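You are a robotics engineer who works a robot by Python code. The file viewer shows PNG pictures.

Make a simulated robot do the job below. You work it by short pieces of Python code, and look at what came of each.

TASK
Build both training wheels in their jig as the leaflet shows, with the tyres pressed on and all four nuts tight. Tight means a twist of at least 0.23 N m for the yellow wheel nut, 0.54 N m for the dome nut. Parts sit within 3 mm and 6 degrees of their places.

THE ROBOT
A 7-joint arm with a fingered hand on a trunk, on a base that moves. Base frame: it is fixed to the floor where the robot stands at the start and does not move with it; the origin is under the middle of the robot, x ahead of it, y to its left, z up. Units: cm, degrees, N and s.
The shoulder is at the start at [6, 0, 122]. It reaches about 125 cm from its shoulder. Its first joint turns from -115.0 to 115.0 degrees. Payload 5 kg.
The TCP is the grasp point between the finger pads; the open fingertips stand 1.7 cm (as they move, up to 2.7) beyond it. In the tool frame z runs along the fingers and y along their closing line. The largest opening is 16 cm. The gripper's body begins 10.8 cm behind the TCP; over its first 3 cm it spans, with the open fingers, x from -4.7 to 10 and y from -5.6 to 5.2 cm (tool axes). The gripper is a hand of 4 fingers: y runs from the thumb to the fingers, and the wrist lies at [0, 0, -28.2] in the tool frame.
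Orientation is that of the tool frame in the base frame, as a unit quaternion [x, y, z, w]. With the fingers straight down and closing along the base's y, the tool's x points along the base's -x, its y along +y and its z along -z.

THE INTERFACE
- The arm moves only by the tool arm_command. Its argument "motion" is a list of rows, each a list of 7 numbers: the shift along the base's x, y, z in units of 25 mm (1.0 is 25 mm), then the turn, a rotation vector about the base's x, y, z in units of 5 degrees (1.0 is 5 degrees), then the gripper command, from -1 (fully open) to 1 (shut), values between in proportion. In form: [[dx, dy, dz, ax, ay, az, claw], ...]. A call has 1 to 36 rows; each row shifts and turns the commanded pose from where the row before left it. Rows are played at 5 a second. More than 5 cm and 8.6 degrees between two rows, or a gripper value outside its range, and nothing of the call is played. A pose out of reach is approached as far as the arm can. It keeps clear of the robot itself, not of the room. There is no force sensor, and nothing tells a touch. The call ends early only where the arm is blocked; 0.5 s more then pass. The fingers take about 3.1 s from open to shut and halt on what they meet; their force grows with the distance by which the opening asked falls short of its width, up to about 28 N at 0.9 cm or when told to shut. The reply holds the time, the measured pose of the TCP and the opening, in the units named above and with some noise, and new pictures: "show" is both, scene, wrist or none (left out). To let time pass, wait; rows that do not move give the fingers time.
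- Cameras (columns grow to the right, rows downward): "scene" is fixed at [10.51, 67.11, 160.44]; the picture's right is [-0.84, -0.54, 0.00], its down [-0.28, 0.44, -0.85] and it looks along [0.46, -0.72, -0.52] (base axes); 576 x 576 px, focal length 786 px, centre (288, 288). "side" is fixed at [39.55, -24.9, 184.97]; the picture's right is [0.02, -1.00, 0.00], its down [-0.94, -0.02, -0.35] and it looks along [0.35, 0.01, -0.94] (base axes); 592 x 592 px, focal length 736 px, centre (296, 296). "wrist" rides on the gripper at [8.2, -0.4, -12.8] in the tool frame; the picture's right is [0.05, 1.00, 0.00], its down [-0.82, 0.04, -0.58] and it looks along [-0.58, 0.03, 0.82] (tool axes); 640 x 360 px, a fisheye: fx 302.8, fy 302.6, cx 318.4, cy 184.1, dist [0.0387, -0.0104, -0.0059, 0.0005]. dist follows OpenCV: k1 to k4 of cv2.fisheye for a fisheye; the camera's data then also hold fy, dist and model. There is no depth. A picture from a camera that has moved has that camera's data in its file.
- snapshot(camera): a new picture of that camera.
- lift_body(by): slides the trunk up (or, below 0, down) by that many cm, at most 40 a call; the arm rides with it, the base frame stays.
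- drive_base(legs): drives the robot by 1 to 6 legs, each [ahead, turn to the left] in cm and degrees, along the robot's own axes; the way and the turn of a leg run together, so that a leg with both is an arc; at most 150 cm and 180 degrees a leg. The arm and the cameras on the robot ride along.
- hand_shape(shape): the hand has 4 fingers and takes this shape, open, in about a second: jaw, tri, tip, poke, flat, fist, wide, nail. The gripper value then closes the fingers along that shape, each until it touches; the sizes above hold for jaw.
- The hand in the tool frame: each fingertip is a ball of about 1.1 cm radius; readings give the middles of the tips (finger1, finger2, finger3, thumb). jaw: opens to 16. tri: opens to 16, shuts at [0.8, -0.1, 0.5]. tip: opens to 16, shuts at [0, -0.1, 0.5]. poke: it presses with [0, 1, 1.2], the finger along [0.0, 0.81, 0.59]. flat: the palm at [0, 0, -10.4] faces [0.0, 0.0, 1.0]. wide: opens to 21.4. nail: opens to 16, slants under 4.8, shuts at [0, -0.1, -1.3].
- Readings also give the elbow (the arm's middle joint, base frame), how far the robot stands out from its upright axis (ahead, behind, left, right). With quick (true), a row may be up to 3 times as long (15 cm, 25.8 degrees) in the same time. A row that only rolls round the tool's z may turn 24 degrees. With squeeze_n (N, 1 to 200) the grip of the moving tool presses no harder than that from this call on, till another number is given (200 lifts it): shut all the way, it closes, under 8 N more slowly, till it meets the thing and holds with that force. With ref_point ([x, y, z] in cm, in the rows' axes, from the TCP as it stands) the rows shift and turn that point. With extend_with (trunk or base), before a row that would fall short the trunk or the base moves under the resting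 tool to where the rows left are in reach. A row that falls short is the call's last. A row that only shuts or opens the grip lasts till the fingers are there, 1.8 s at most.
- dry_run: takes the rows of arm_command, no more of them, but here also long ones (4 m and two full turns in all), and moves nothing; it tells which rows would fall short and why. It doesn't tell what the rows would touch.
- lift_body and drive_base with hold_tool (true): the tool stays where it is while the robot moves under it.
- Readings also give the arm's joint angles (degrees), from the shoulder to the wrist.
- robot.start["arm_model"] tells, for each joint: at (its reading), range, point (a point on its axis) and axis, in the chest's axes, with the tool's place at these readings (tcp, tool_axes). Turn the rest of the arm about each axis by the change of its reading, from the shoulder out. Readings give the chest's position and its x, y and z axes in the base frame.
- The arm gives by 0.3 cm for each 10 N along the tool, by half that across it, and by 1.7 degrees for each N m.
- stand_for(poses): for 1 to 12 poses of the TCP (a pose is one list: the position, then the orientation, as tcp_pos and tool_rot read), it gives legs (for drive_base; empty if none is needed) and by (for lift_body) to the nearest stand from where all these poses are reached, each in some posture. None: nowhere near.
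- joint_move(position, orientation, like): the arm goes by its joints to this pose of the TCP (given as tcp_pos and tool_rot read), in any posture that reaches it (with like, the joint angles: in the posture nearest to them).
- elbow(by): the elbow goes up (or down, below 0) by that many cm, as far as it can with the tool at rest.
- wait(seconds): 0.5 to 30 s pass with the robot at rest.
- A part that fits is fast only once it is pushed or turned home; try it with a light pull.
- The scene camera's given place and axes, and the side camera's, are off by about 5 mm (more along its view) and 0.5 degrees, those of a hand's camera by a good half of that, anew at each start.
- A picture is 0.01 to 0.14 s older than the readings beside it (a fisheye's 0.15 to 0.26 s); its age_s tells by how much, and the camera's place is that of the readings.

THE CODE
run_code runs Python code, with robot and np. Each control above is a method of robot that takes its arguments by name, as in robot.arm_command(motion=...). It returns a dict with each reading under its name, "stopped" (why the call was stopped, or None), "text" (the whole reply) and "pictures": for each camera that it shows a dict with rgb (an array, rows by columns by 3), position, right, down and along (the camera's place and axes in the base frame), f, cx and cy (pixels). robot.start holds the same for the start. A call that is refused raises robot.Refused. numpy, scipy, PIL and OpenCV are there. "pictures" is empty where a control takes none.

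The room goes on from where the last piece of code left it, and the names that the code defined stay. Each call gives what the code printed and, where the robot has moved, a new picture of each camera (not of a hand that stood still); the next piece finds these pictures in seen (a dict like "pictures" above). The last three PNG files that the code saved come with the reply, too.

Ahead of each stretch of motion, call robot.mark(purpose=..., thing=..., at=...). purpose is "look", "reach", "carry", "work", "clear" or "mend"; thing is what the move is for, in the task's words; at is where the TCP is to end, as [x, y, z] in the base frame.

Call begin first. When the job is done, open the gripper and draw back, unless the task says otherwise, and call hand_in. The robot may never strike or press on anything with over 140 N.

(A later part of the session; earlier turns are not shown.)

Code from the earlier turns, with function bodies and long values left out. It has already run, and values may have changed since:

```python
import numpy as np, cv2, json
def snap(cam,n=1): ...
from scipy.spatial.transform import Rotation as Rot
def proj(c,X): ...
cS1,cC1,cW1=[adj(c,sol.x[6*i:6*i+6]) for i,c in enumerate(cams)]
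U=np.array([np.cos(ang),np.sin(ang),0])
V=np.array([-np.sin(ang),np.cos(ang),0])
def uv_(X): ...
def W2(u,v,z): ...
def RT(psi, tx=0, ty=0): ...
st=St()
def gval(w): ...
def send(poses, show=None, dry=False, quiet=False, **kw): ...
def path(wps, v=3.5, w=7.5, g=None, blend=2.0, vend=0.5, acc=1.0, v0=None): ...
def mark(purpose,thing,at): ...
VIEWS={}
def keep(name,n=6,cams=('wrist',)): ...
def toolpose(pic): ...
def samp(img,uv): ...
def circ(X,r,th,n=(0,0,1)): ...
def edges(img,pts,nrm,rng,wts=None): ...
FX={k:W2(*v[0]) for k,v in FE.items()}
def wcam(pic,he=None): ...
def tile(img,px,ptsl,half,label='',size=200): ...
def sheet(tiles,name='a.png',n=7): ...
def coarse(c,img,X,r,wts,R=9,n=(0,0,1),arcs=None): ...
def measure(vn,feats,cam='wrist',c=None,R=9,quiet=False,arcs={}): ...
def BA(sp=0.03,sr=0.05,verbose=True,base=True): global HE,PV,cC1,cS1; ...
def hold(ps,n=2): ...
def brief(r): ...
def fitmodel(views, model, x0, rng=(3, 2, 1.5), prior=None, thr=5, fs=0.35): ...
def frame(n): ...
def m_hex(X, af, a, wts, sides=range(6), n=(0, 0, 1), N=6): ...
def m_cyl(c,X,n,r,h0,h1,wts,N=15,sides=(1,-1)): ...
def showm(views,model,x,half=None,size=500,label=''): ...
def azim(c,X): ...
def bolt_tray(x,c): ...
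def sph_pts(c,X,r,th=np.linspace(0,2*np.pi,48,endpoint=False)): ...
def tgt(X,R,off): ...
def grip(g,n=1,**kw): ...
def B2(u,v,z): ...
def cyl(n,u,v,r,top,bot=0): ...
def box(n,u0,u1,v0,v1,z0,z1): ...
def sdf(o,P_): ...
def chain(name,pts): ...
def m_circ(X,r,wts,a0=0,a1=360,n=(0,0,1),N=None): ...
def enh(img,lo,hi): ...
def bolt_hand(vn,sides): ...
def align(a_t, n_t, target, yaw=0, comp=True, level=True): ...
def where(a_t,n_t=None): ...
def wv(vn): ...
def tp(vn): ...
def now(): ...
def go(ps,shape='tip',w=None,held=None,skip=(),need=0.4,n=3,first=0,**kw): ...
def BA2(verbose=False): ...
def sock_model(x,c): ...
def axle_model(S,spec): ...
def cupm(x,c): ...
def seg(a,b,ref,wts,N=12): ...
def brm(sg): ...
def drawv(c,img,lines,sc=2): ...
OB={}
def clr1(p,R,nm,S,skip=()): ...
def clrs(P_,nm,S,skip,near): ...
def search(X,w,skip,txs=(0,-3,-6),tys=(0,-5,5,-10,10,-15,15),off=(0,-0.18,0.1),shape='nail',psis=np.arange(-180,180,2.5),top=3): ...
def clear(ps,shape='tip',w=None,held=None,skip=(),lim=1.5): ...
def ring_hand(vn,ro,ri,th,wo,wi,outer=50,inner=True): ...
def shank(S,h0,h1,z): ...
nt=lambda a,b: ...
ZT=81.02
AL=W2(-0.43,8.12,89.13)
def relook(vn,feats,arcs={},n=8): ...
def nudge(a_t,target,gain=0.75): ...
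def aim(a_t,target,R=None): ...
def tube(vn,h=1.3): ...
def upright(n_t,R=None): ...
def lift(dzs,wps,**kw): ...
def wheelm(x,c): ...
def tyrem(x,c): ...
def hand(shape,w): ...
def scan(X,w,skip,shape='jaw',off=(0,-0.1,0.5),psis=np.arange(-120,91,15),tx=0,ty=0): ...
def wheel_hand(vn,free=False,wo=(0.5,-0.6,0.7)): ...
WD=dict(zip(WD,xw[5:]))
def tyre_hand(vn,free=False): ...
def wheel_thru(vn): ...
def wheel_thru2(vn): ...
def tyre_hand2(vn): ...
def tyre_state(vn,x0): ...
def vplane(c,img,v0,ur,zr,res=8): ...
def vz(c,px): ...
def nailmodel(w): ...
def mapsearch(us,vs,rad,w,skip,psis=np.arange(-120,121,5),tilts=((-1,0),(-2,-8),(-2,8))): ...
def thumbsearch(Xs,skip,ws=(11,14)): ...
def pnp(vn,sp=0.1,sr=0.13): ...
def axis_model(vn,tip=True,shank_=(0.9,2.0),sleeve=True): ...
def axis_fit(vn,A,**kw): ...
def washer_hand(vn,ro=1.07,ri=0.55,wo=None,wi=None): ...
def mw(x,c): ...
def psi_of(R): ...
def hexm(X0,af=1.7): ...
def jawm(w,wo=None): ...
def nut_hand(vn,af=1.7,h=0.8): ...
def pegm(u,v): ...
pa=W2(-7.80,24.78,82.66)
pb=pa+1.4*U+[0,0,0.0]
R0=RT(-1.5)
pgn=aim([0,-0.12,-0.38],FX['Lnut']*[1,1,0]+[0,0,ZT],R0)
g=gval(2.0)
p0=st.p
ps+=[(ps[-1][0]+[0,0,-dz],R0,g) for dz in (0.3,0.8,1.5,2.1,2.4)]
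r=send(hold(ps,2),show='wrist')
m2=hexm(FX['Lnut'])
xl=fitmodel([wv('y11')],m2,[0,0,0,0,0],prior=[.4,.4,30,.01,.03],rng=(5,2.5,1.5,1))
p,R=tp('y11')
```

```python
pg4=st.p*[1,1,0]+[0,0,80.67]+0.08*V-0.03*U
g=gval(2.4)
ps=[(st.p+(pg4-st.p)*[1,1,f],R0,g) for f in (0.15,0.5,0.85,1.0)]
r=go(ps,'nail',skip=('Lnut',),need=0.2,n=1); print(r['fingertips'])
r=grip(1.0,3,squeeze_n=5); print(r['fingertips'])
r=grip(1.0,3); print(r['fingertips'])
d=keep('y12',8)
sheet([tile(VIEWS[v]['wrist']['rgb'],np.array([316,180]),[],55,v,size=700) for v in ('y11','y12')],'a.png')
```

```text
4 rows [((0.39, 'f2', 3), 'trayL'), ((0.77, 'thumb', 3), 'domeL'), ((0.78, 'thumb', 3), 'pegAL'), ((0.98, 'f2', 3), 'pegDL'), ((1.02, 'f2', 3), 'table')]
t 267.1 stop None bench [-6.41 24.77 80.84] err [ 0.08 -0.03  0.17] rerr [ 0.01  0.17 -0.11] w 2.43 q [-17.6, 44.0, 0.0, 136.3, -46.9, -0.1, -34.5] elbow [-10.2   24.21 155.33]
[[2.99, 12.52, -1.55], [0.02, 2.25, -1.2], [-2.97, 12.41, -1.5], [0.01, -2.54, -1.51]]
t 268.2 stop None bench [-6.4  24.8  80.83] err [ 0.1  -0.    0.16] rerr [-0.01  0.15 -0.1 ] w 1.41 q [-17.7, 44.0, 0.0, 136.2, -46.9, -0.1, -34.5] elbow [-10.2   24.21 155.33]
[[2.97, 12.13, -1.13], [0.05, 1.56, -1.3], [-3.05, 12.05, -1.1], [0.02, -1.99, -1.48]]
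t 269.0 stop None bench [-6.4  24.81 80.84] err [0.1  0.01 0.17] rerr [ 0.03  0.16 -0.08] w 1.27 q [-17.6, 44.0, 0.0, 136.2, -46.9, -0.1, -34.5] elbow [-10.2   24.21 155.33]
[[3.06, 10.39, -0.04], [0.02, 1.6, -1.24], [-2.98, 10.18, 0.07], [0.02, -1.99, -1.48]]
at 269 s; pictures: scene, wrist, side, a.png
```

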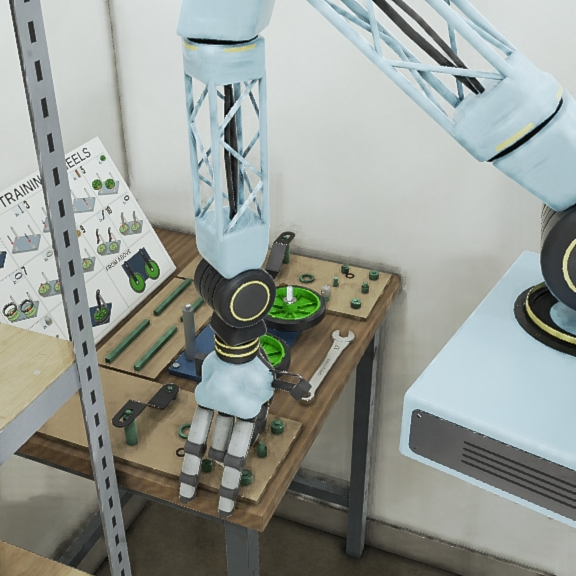

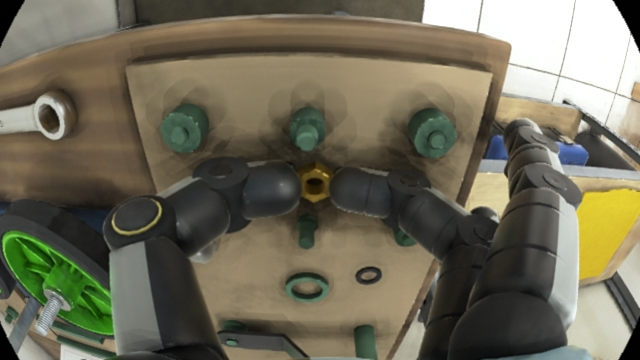

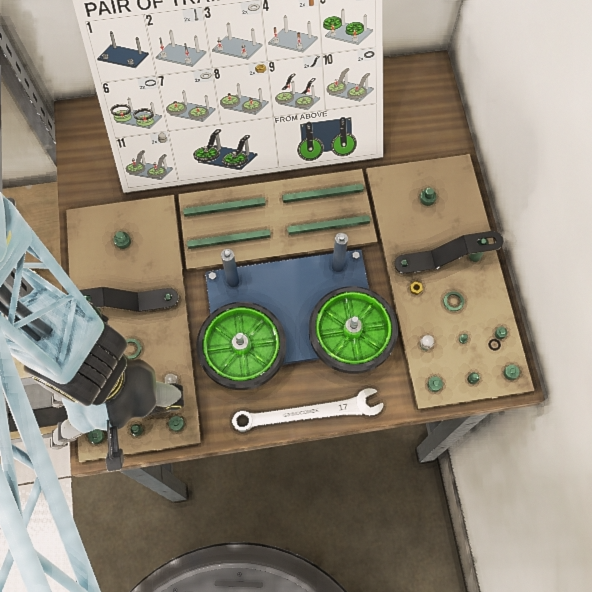

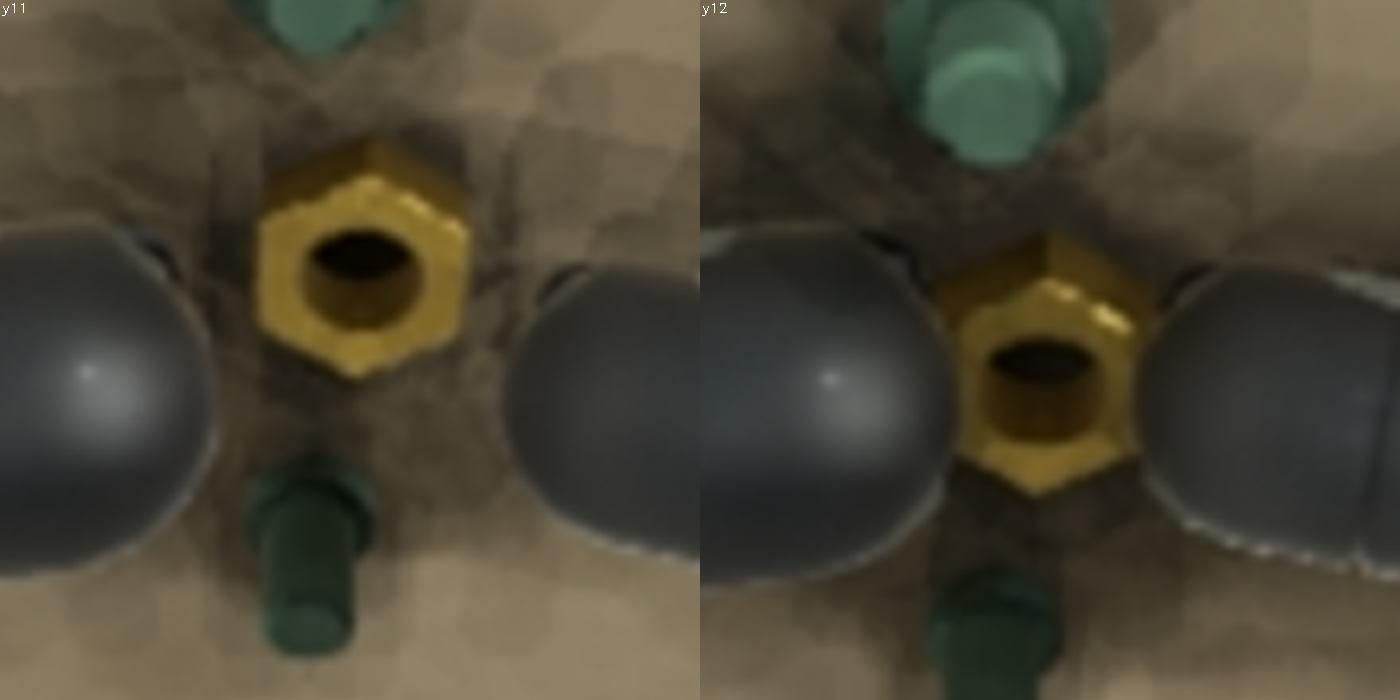

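```python
mark('carry','yellow wheel nut',AL+[0,0,-0.2])
p0=st.p
ps=[(p0+[0,0,dz],R0,st.g) for dz in (0.8,1.6,2.4)]
r=send(hold(ps,2),show='wrist'); print(r['fingertips'])
d=keep('y13',8)
mh=nut_hand('y13'); xn=fitmodel([wv('y13')],mh,[0.1,-0.1,-1.0,0,0,0],prior=[.2,.2,.08,10,10,5],rng=(3,2,1.5,1),thr=3)
sheet([tile(VIEWS[v]['wrist']['rgb'],np.array([316,180]),[],35,v,size=500) for v in ('y12','y13')]+showm([wv('y13')],mh,xn,size=500,half=35),'a.png')
```

```text
t 270.1 stop None bench [-6.36 24.81 83.07] err [0.13 0.02 0.  ] rerr [ 0.03  0.11 -0.02] w 1.1 q [-14.2, 40.8, 3.8, 137.2, -46.9, 3.3, -35.1] elbow [-12.17  22.26 156.92]
[[2.95, 10.02, 0.26], [0.0, 1.45, -1.25], [-2.95, 10.07, 0.22], [-0.04, -1.91, -1.36]]
fit n 35 mad 0.30 inl 0.83 x [0.176, -0.249, -1.02, 1.924, 0.47, -12.739] sd [0.076, 0.014, 0.109, 2.112, 1.382, 2.068]
at 270 s; pictures: scene, wrist, side, a.png
```

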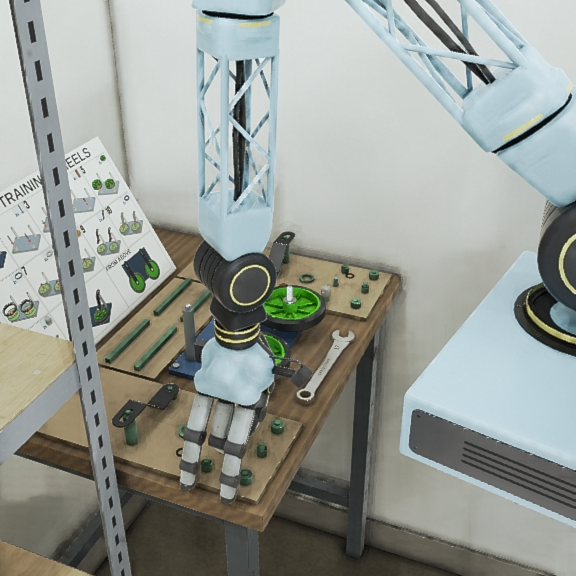

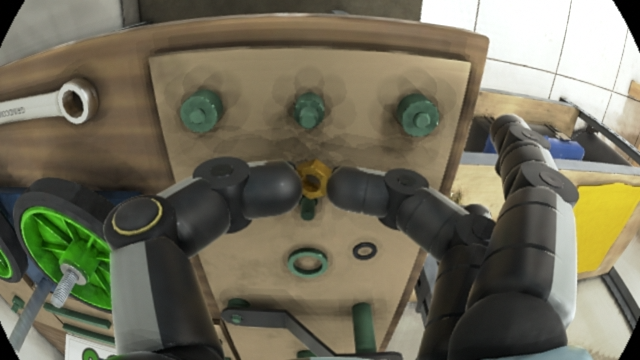

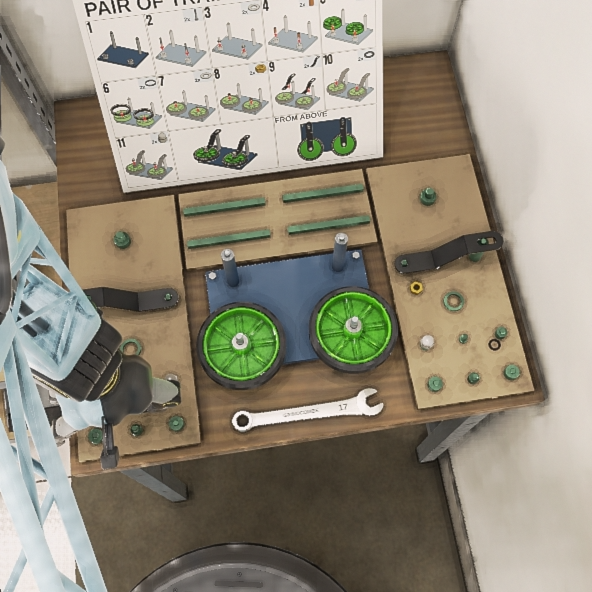

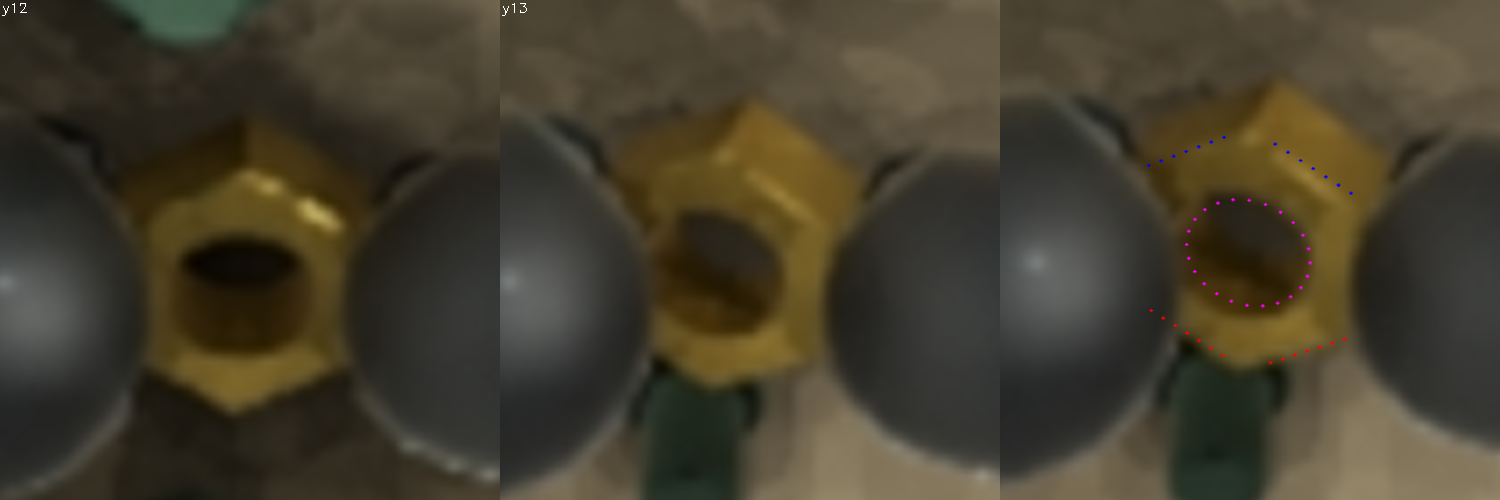

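```python
OB.pop('Lnut',None)
d=keep('y14',10)
def nut_hand(vn,af=1.7,h=0.8,p_R=None):
    p,R=p_R or tp(vn)
    def m(x,c):
        C=p+R.apply(x[:3]); n=R.apply(nt(x[4],x[5])); a=psi_of(R)+x[3]; az=azim(c,C)
        ang=[((a+60*i+30-az+180)%360-180) for i in range(6)]
        far=[i for i in range(6) if abs(ang[i])>125]; near=[i for i in range(6) if abs(ang[i])<55]
        def part(mm,lo,hi):
            P_,T_,ref,w=mm; y=R.inv().apply(P_-p)[:,1]; k=(y>lo)&(y<hi); return (P_[k],T_[k],ref[k],w)
        return [part(m_hex(C,af,a,(-1,-0.3,1.0),far,n,N=9),-0.62,0.35),part(m_hex(C-n*h,af,a,(-1,-0.3,1.2),near,n,N=9),-0.7,0.7),part(m_circ(C,0.48,(1,1,0),0,360,n,N=30),-0.6,0.4)]
    return m
ts=[]
for vn in ('y12','y13','y14'):
    mh=nut_hand(vn); xn=fitmodel([wv(vn)],mh,[0.15,-0.25,-0.9,0,0,-12] if vn!='y12' else [0.05,-0.15,-1.0,0,0,0],prior=[.2,.2,.06,10,10,15],rng=(2,1.5,1),thr=3)
    ts+=showm([wv(vn)],mh,xn,size=500,half=30)
sheet(ts,'a.png')
```

```text
Traceback (most recent call last):
  File "code139", line 16, in <module>
    mh=nut_hand(vn); xn=fitmodel([wv(vn)],mh,[0.15,-0.25,-0.9,0,0,-12] if vn!='y12' else [0.05,-0.15,-1.0,0,0,0],prior=[.2,.2,.06,10,10,15],rng=(2,1.5,1),thr=3)
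                        ~~~~~~~~^^^^^^^^^^^^^^^^^^^^^^^^^^^^^^^^^^^^^^^^^^^^^^^^^^^^^^^^^^^^^^^^^^^^^^^^^^^^^^^^^^^^^^^^^^^^^^^^^^^^^^^^^^^^^^^^^^^^^^^^^^^^^^^^
  File "code14", line 28, in fitmodel
    s=least_squares(f,x,loss='cauchy',f_scale=fs); x=s.x
  File "code14", line 25, in f
    for (P_,_,_,_),(e,nr,ok) in zip(model(x,c),dd): r.append(np.sum((proj(c,P_[ok])-e[ok])*nr[ok],1))
                                                                            ~~^^^^
IndexError: boolean index did not match indexed array along axis 0; size of axis is 9 but size of corresponding boolean axis is 11
at 270 s; pictures: none, as the robot has not moved
```

```python
def nut_hand(vn,x0,af=1.7,h=0.8,p_R=None,rh=0.48):
    p,R=p_R or tp(vn); c0=wv(vn)[0]
    C=p+R.apply(x0[:3]); a=psi_of(R)+x0[3]; az=azim(c0,C)
    ang=[((a+60*i+30-az+180)%360-180) for i in range(6)]
    far=[i for i in range(6) if abs(ang[i])>125]; near=[i for i in range(6) if abs(ang[i])<55]
    def raw(x):
        C=p+R.apply(x[:3]); n=R.apply(nt(x[4],x[5])); a=psi_of(R)+x[3]
        return [m_hex(C,af,a,(-1,-0.3,1.0),far,n,N=9),m_hex(C-n*h,af,a,(-1,-0.3,1.2),near,n,N=9),m_circ(C,rh,(1,1,0),0,360,n,N=30)]
    ks=[]
    for mm,(lo,hi) in zip(raw(np.array(x0,float)),((-0.62,0.35),(-0.7,0.7),(-0.6,0.4))):
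        y=R.inv().apply(mm[0]-p)[:,1]; ks.append((y>lo)&(y<hi))
    def m(x,c): return [(P_[k],T_[k],ref[k],w) for (P_,T_,ref,w),k in zip(raw(x),ks)]
    return m
ts=[]
for vn in ('y12','y13','y14'):
    x0=[0.15,-0.25,-0.9,0,0,-12] if vn!='y12' else [0.05,-0.15,-1.0,0,0,0]
    mh=nut_hand(vn,x0); xn=fitmodel([wv(vn)],mh,x0,prior=[.2,.2,.06,10,10,15],rng=(2,1.5,1),thr=3)
    ts+=showm([wv(vn)],mh,xn,size=500,half=30)
sheet(ts,'a.png')
```

```text
fit n 51 mad 0.23 inl 0.90 x [-0.077, -0.096, -0.929, -0.466, 2.98, 0.942] sd [0.058, 0.011, 0.087, 2.241, 1.047, 1.899]
fit n 50 mad 0.16 inl 0.92 x [-0.1, -0.276, -0.652, -0.93, 3.454, -12.961] sd [0.05, 0.009, 0.075, 1.894, 1.179, 1.623]
fit n 50 mad 0.19 inl 0.92 x [-0.081, -0.279, -0.681, -0.675, 3.322, -12.301] sd [0.057, 0.01, 0.086, 2.123, 1.357, 1.747]
at 270 s; pictures: a.png
```

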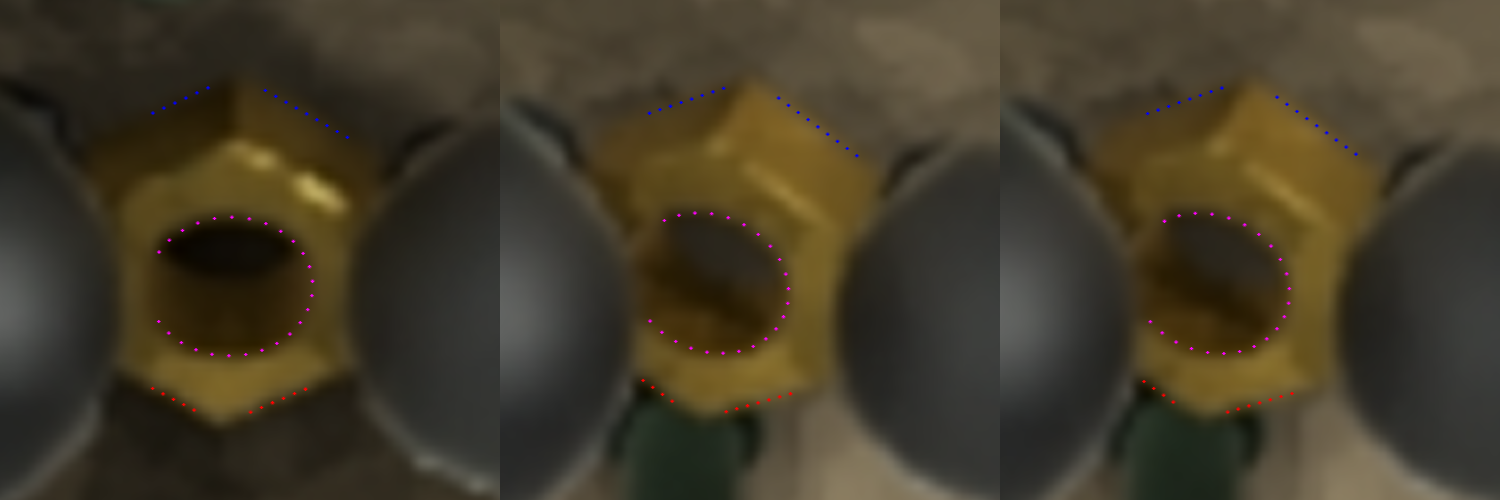

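```python
nn=nt(0.4,-13.3); atop=np.array([-0.03,-0.28,-0.76]); abot=atop-0.8*nn; print(abot)
Ru=upright(nn,RT(0))
RZ=lambda a:Rot.from_euler('z',a,degrees=True)
def nail_closed(w):
    nm,S=hand('nail',w); keep_=[i for i,n in enumerate(nm) if n!='idle']; nm=[nm[i] for i in keep_]; S=S[keep_]
    E=[]
    for x in (3,-3): E+=chain('idle',[(x,4,-10.8,1.4),(x,8.0,-5.8,1.3),(x,10.05,0.25,1.15)])
    return nm+[e[0] for e in E],np.vstack([S,[e[1] for e in E]])
nm,S=nail_closed(1.1); nm2,S2=hand('nail',3.0)
for psi in range(150,-75,-15):
    R=RZ(psi)*Ru; p=tgt(AL-[0,0,0.3],R,abot); print(psi,clr1(p,R,nm,S,('axleL',))[:2],clr1(p,R,nm2,S2,('axleL',))[:1])
Rs=RZ(120)*Ru; ph=aim(abot,AL+[0,0,0.6],Rs)
ps=path([(st.p+[0,0,6.5],RZ(8)*RT(0,2)),(W2(-3.5,17,93.5),RZ(65)*RT(0,8)),(ph+[0,0,2.2],Rs),(ph,Rs)],v=3.0,w=8,blend=2.0,vend=0.4,v0=0.6)
print(len(ps),clear(ps,'nail',w=1.1,skip=('axleL',))[:5])
print(send(ps,dry=True))
```

```text
[-0.04 -0.1   0.02]
150 [(-0.83, 'asmR', 'idle'), (2.08, 'hubL', 'f2')] [(0.32, 'asmR', 'idle')]
135 [(1.0, 'asmR', 'idle'), (2.08, 'hubL', 'f2')] [(1.45, 'asmR', 'idle')]
120 [(2.08, 'hubL', 'f2'), (2.43, 'asmL', 'f2')] [(2.17, 'hubL', 'f2')]
105 [(2.08, 'hubL', 'f2'), (2.43, 'asmL', 'f2')] [(2.17, 'hubL', 'f2')]
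90 [(2.08, 'hubL', 'f2'), (2.43, 'asmL', 'f2')] [(2.16, 'hubL', 'f2')]
75 [(2.08, 'hubL', 'f2'), (2.43, 'asmL', 'f2')] [(2.16, 'hubL', 'f2')]
60 [(2.08, 'hubL', 'f2'), (2.43, 'asmL', 'f2')] [(2.16, 'hubL', 'f2')]
45 [(1.39, 'domeL', 'idle'), (2.08, 'hubL', 'f2')] [(2.17, 'hubL', 'f2')]
30 [(1.0, 'domeL', 'idle'), (2.08, 'hubL', 'f2')] [(2.17, 'hubL', 'f2')]
15 [(1.85, 'domeL', 'idle'), (2.08, 'hubL', 'f2')] [(2.17, 'hubL', 'f2')]
0 [(1.04, 'domeL', 'idle'), (2.08, 'hubL', 'f2')] [(2.17, 'hubL', 'f2')]
-15 [(1.61, 'domeL', 'idle'), (2.08, 'hubL', 'f2')] [(2.17, 'hubL', 'f2')]
-30 [(2.09, 'hubL', 'f2'), (2.43, 'asmL', 'f2')] [(2.18, 'hubL', 'f2')]
-45 [(2.09, 'hubL', 'f2'), (2.43, 'asmL', 'f2')] [(2.18, 'hubL', 'f2')]
-60 [(0.24, 'postL', 'idle'), (0.83, 'pinL', 'idle')] [(0.35, 'postL', 'idle')]
19 []
every row is in reach
fingertips at the last pose, as now bent (base frame): [[64.2, -25.1, 87.2], [68.4, -17.6, 90.5], [60.3, -20.5, 87.2], [70.9, -15.5, 91.5]]
at 270 s; pictures: scene, wrist, side
```

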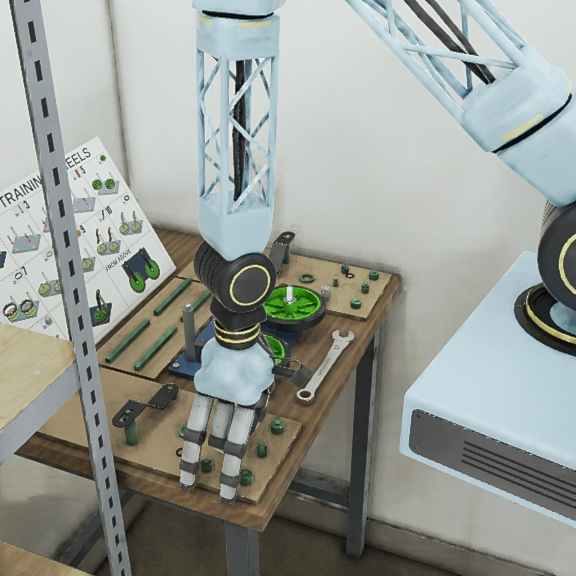

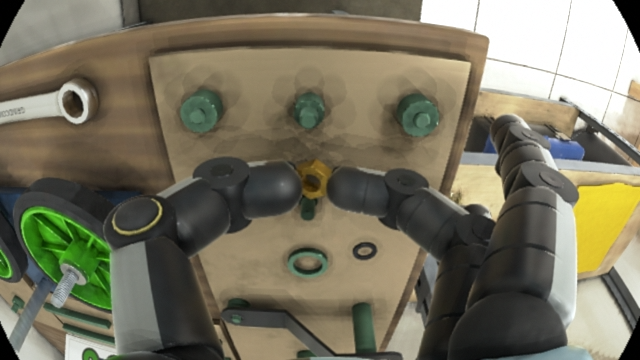

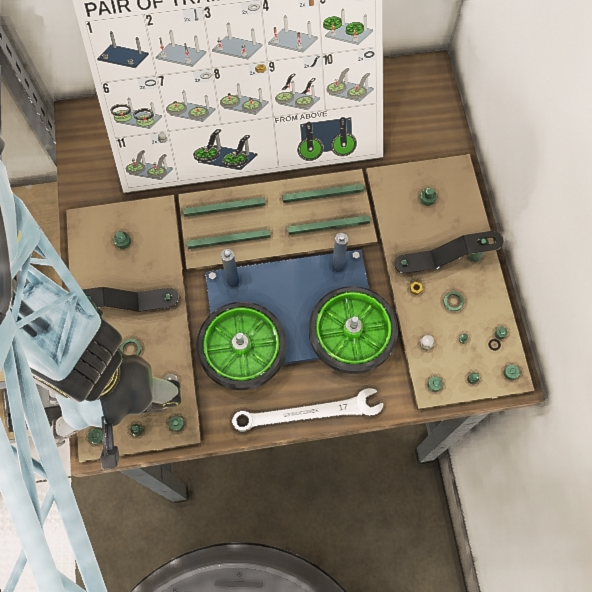

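```python
r=go(ps,'nail',w=1.1,skip=('axleL',),need=0.5); print(r['fingertips'],r["joints allow a turn about the tool's z of"])
d=keep('y15',10)
m,x=axis_fit('y15',AL,tip=False,shank_=(0.6,1.6))
x0=[-0.08,-0.28,-0.7,0,3,-12]
mh=nut_hand('y15',x0); xn=fitmodel([wv('y15')],mh,x0,prior=[.2,.2,.06,10,10,15],rng=(2,1.5,1),thr=3)
print(where(abot,nn),uv_(AL))
im=d['wrist']['rgb']; c=wv('y15')[0]; px=proj(c,AL)
sheet([tile(im,px+[0,2],[proj(c,circ(AL,0.39,np.linspace(0,6.28,24)))],32,'y15',size=500)]+showm([wv('y15')],mh,xn,half=30)+showm([wv('y15')],m,x),'a.png',3)
```

```text
19 rows []
t 274.6 stop None bench [-0.45  8.02 89.79] err [0.06 0.03 0.09] rerr [ 0.19 -0.16 -0.09] w 1.1 q [39.6, 39.0, 34.7, 135.4, -78.8, 10.7, -155.5] elbow [-24.24  -4.85 158.52]
[[2.95, 10.02, 0.26], [0.0, 1.45, -1.25], [-2.95, 10.07, 0.22], [-0.04, -1.91, -1.36]] [360.0, -20.0]
fit n 36 mad 0.10 inl 0.94 x [0.349, 0.751, 3.305, -0.202, -0.01] sd [0.021, 0.034, 0.028, 0.019, 0.035]
true-cmd [-0.21  0.39  0.06]
fit n 48 mad 0.12 inl 0.92 x [-0.111, -0.264, -0.622, -0.145, 5.402, -12.981] sd [0.055, 0.01, 0.081, 2.32, 1.277, 1.623]
part at [-0.58  8.5  89.77] lean u,v deg [-0.19 -0.15]
[-0.58  8.5  89.77] [-0.43  8.12 89.13]
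at 275 s; pictures: scene, wrist, side, a.png
```

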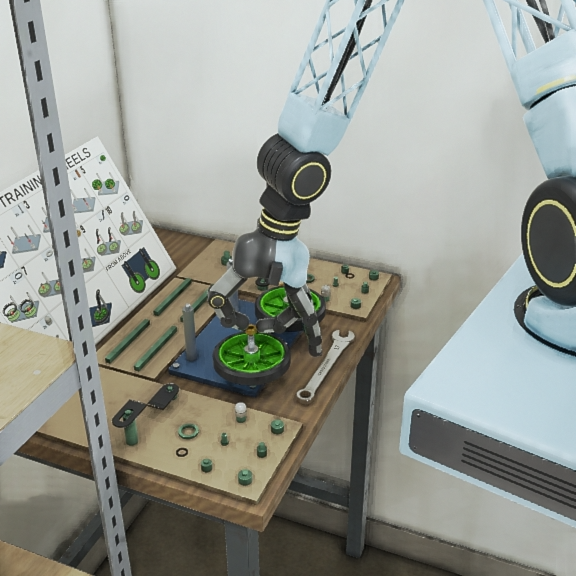

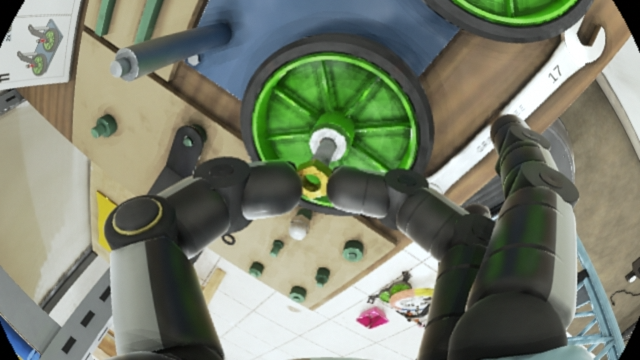

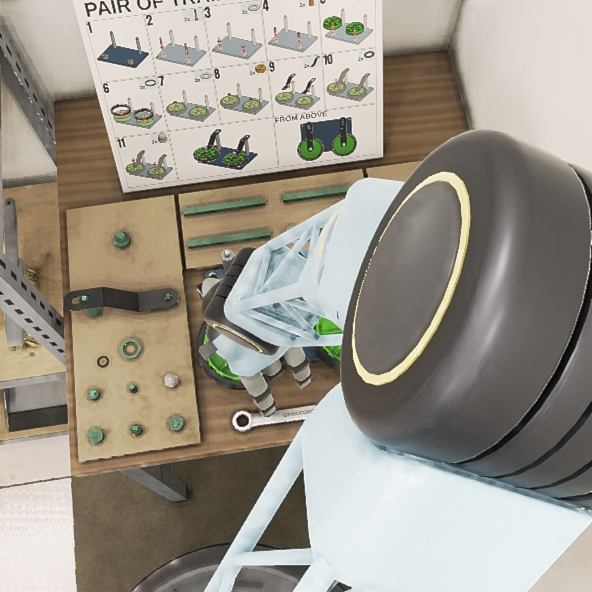

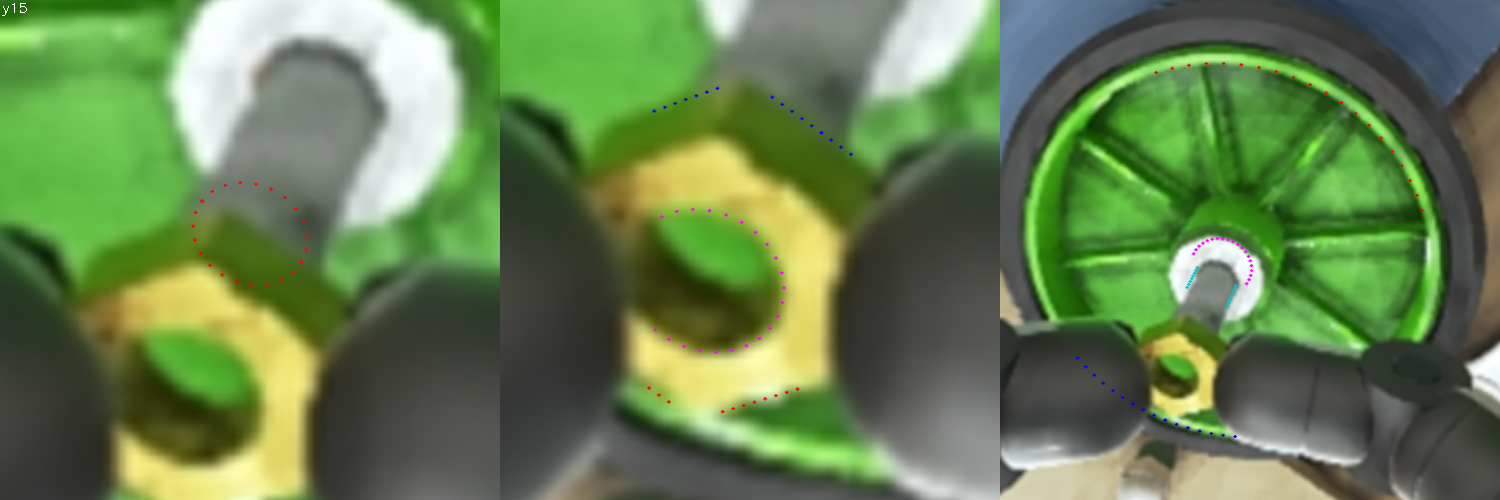

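```python
def axis_model2(vn,A,washer=True,shank_=(0.5,1.5),tip=False,far=True):
    p,R=tp(vn)
    def m(x,c):
        C=p+R.apply(x[:3]); n=np.array([0,0,1.]); az=azim(c,C); Cw=C+R.apply([x[3],x[4],0])*[1,1,0]
        o=[m_circ(Cw-n*WD['dt'],WD['ri'],(0,1,0),az-70,az+70,n,N=28)]
        if far: o.append(m_circ(Cw-n*WD['dt'],WD['rt']+0.06,(0,-1,0),az+160,az+200,n,N=10))
        if washer: o.append(m_circ(C+n*0.2+R.apply([x[5],x[6],0])*[1,1,0],1.085,(-1,0,-1),az-110,az+110,n,N=22))
        if shank_: o.append(m_cyl(c,C,n,0.485,shank_[0],shank_[1],None,8))
        if tip: o.append(m_circ(C+n*2.75,0.39,None,az+125,az+235,n,N=12))
        return o
    return m
def axis_fit2(vn,A,**kw):
    VIEWS[vn]['fix']=np.zeros(6)
    p,R=tp(vn); zc=0.5*(p[2]+VIEWS[vn]['cmd'][2]); q=R.inv().apply(A*[1,1,0]+[0,0,86.38]-np.r_[p[:2],zc])
    m=axis_model2(vn,A,**kw); x=fitmodel([wv(vn)],m,list(q)+[0,0,0,0],prior=[.15,.15,.06,.03,.03,.04,.04],rng=(3.5,2.5,1.5))
    C=p+R.apply(x[:3]); VIEWS[vn]['fix']=np.r_[A*[1,1,0]+[0,0,86.38]-C,0,0,0]
    e=tp(vn)[0]-VIEWS[vn]['cmd']; print('true-cmd u,v,z',np.round([e@U,e@V,e[2]],2)); return axis_model2(vn,A,**kw),x
m,x=axis_fit2('y15',AL,far=False)
print(where(abot,nn),uv_(AL))
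c=wv('y15')[0]; px=proj(c,AL)
sc=snap('scene',12)['rgb']; p,R=tp('y15')
hexpts=lambda C,n,a:m_hex(C,1.7,a,None,range(6),n,N=4)[0]
Ct=p+R.apply(atop); Cb=p+R.apply(abot); n_=R.apply(nn)
ov=[proj(cC1,hexpts(Ct,n_,120)),proj(cC1,circ(AL,0.39,np.linspace(0,6.28,12))),proj(cC1,hexpts(Cb,n_,120))]
sheet([tile(im,px+[0,2],[proj(c,circ(AL,0.39,np.linspace(0,6.28,24)))],32,'y15',size=400)]+showm([wv('y15')],m,x,size=400)+[tile(sc,proj(cC1,AL),ov,18,size=400),tile(sc,proj(cC1,AL),[],18,size=400)],'a.png',4)
```

```text
fit n 61 mad 0.17 inl 0.90 x [0.118, 0.725, 3.282, 0.029, 0.016, -0.016, -0.029] sd [0.053, 0.02, 0.066, 0.05, 0.021, 0.05, 0.022]
true-cmd u,v,z [-0.04  0.21  0.03]
part at [-0.49  8.29 89.74] lean u,v deg [-0.19 -0.15]
[-0.49  8.29 89.74] [-0.43  8.12 89.13]
at 275 s; pictures: a.png
```

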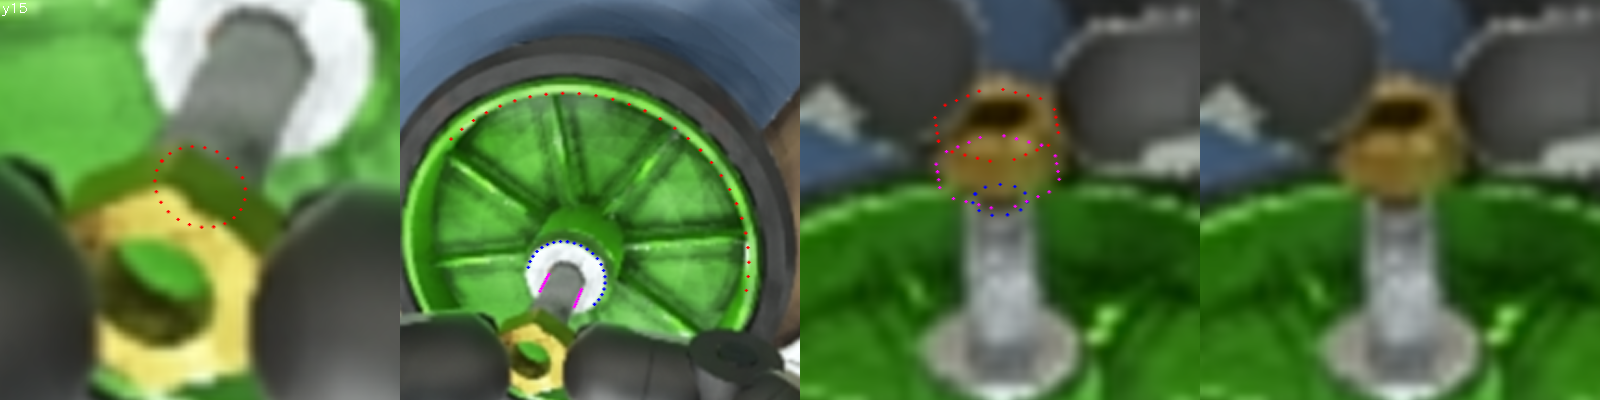

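```python
dlt=0.05*U-0.13*V+np.array([0,0,-0.4])
r=send(hold([(st.p+dlt,st.R,st.g)],2),show='wrist')
d=keep('y16',10,cams=('wrist','scene'))
m,x=axis_fit2('y16',AL,far=False,shank_=(0.5,1.2))
print(where(abot,nn),uv_(AL))
def nutview(vn,A,psi):
    c,im=wv(vn); px=proj(c,A); sc=VIEWS[vn]['scene']['rgb']; p,R=tp(vn)
    Ct=p+R.apply(atop); Cb=p+R.apply(abot); n_=R.apply(nn); th=np.linspace(0,6.28,24)
    ov=[proj(cC1,hexpts(Ct,n_,psi)),proj(cC1,circ(A*[1,1,0]+[0,0,86.58],1.085,th)),proj(cC1,hexpts(Cb,n_,psi))]
    sheet([tile(im,px+[0,2],[proj(c,circ(A,0.39,th)),proj(c,circ(Cb,0.48,th,n_))],32,vn,size=500),tile(sc,proj(cC1,A)+[0,4],ov,18,size=500),tile(sc,proj(cC1,A)+[0,4],[],18,size=500)],'a.png',4)
nutview('y16',AL,120)
```

```text
t 275.3 stop None bench [-0.52  7.82 89.43] err [-0.05 -0.07  0.12] rerr [ 0.19 -0.09 -0.2 ] w 1.1 q [38.8, 39.3, 33.7, 135.2, -80.1, 10.1, -154.4] elbow [-23.79  -4.62 158.49]
fit n 64 mad 0.15 inl 0.88 x [-0.09, 0.643, 2.937, 0.066, 0.032, -0.014, -0.014] sd [0.06, 0.02, 0.072, 0.056, 0.023, 0.054, 0.022]
true-cmd u,v,z [0.02 0.15 0.08]
part at [-0.38  8.1  89.39] lean u,v deg [-0.12 -0.18]
[-0.38  8.1  89.39] [-0.43  8.12 89.13]
at 275 s; pictures: scene, wrist, side, a.png
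```

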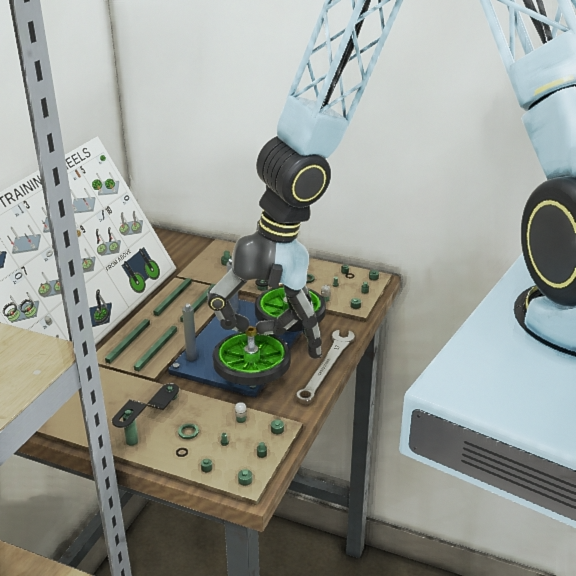

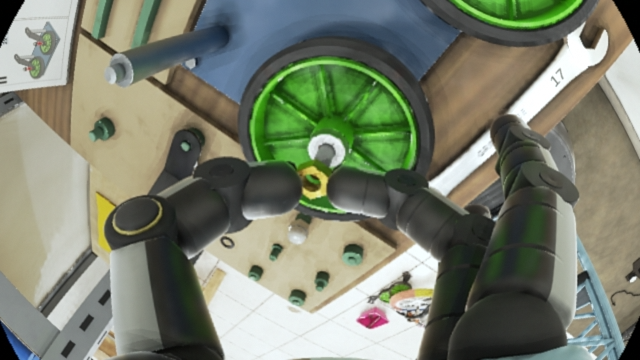

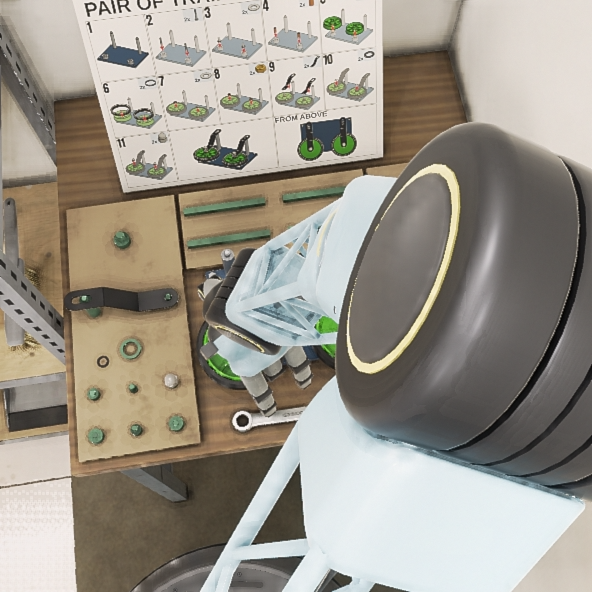

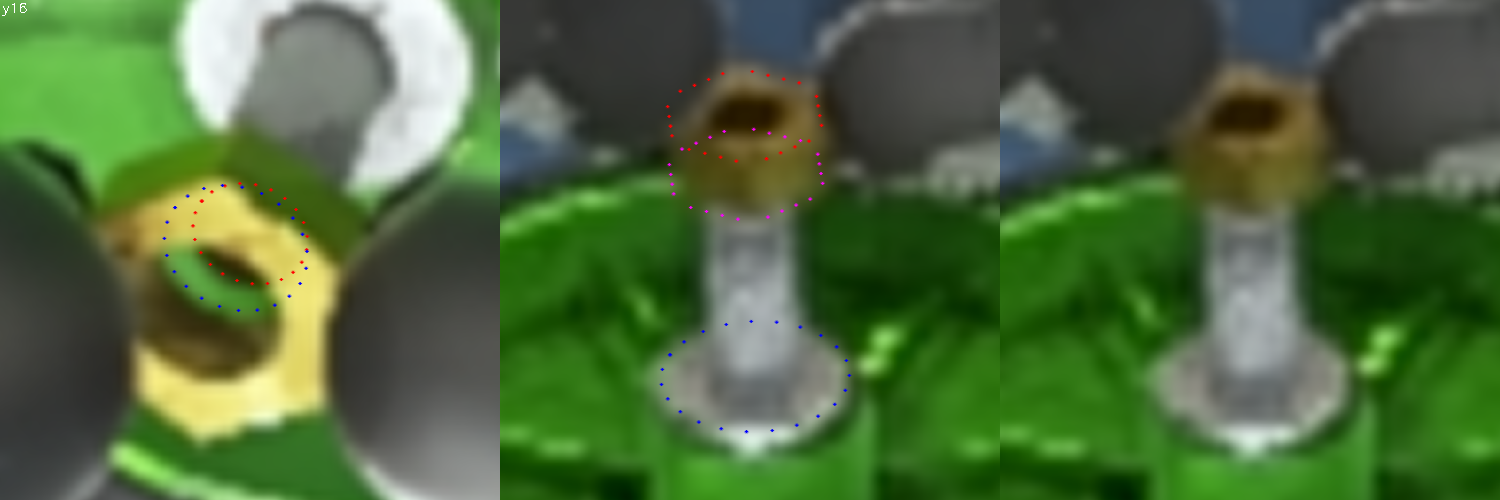

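```python
p0=st.p-0.02*U
r=send(hold([(p0+[0,0,-dz],st.R,st.g) for dz in (0.25,0.48)],2),show='wrist'); print(r['fingertips'])
d=keep('y17',10,cams=('wrist','scene'))
m,x=axis_fit2('y17',AL,far=False,shank_=(0.4,0.9))
print(where(abot,nn),uv_(AL))
x0=[-0.08,-0.28,-0.7,0,3,-12]
mh=nut_hand('y17',x0); xn=fitmodel([wv('y17')],mh,x0,prior=[.2,.2,.06,10,10,15],rng=(2,1.5,1),thr=3)
nutview('y17',AL,120)
```

```text
t 276.2 stop None bench [-0.47  7.81 88.81] err [ 0.02 -0.06 -0.01] rerr [ 0.15 -0.22 -0.22] w 1.1 q [38.2, 39.7, 32.8, 135.1, -82.7, 9.8, -152.0] elbow [-23.45  -4.9  157.77]
[[2.95, 10.02, 0.26], [0.0, 1.45, -1.25], [-2.95, 10.07, 0.22], [-0.04, -1.91, -1.36]]
fit n 61 mad 0.16 inl 0.90 x [-0.055, 0.47, 2.436, 0.032, 0.014, -0.05, -0.042] sd [0.09, 0.032, 0.067, 0.09, 0.031, 0.095, 0.034]
true-cmd u,v,z [-0.03  0.16  0.03]
part at [-0.44  8.11 88.86] lean u,v deg [-0.21 -0.16]
[-0.44  8.11 88.86] [-0.43  8.12 89.13]
fit n 49 mad 0.11 inl 0.98 x [-0.139, -0.263, -0.58, 0.111, 6.648, -13.692] sd [0.053, 0.009, 0.076, 2.037, 1.134, 1.622]
at 276 s; pictures: scene, wrist, side, a.png
```

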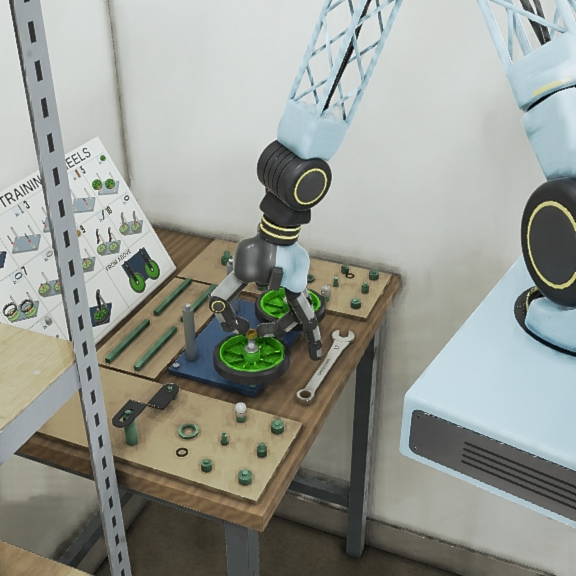

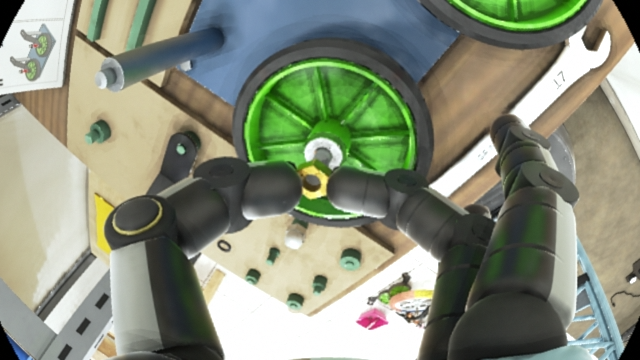

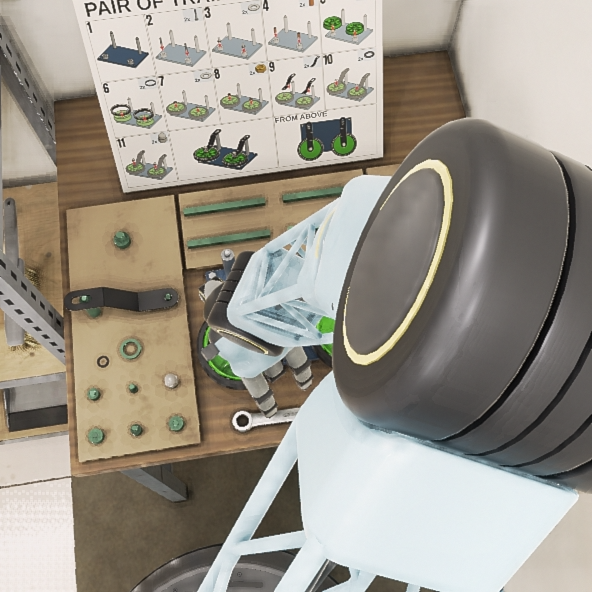

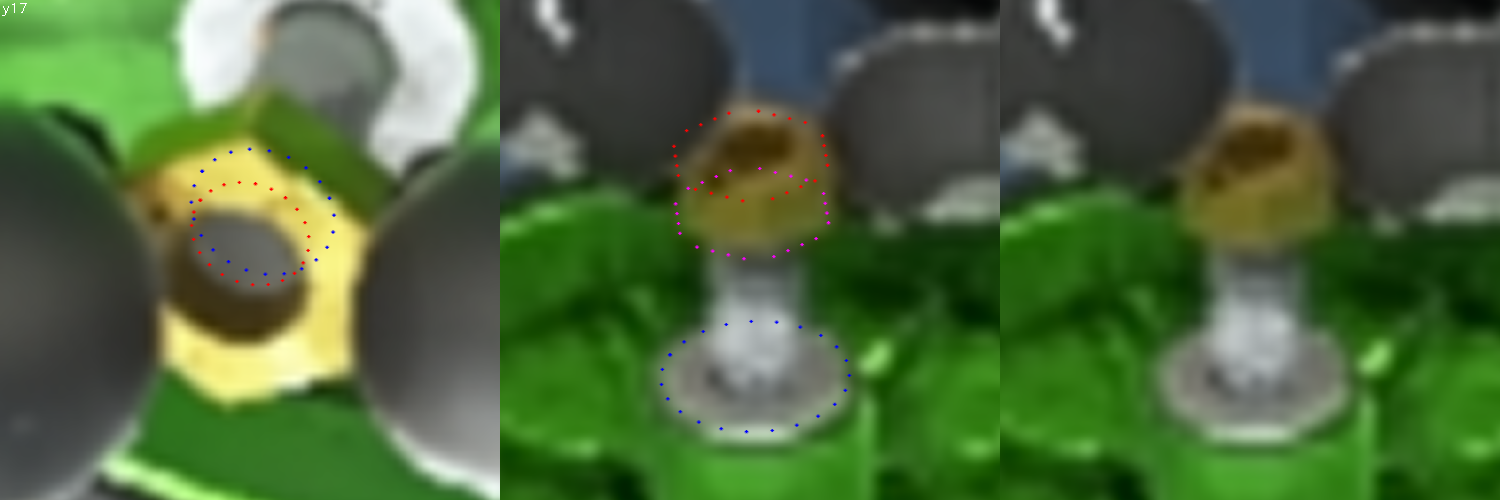

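```python
p0=st.p
r=send(hold([(p0+[0,0,-dz],st.R,st.g) for dz in (0.15,0.35)],2),show='wrist'); print(r['fingertips'])
d=keep('y18',10,cams=('wrist','scene'))
m,x=axis_fit2('y18',AL,far=False,shank_=None)
print(where(abot,nn),uv_(AL))
mh=nut_hand('y18',x0); xn=fitmodel([wv('y18')],mh,x0,prior=[.2,.2,.06,10,10,15],rng=(2,1.5,1),thr=3)
nutview('y18',AL,120)
```

```text
t 277.2 stop None bench [-0.44  7.78 88.58] err [ 0.06 -0.08  0.11] rerr [ 0.2  -0.17 -0.12] w 1.1 q [37.4, 39.8, 31.9, 135.2, -84.3, 9.2, -150.3] elbow [-23.33  -4.49 158.13]
[[2.95, 10.02, 0.26], [0.0, 1.45, -1.25], [-2.95, 10.07, 0.22], [-0.04, -1.91, -1.36]]
fit n 28 mad 0.30 inl 0.82 x [-0.172, 0.348, 2.098, -0.004, 0.002, 0.151, -0.003] sd [0.05, 0.036, 0.085, 0.041, 0.033, 0.065, 0.036]
true-cmd u,v,z [-0.    0.03  0.03]
part at [-0.42  7.98 88.51] lean u,v deg [-0.2  -0.16]
[-0.42  7.98 88.51] [-0.43  8.12 89.13]
fit n 44 mad 0.18 inl 0.93 x [-0.125, -0.255, -0.581, 0.294, 8.497, -13.318] sd [0.058, 0.012, 0.078, 2.31, 1.644, 2.01]
at 277 s; pictures: scene, wrist, side, a.png
```

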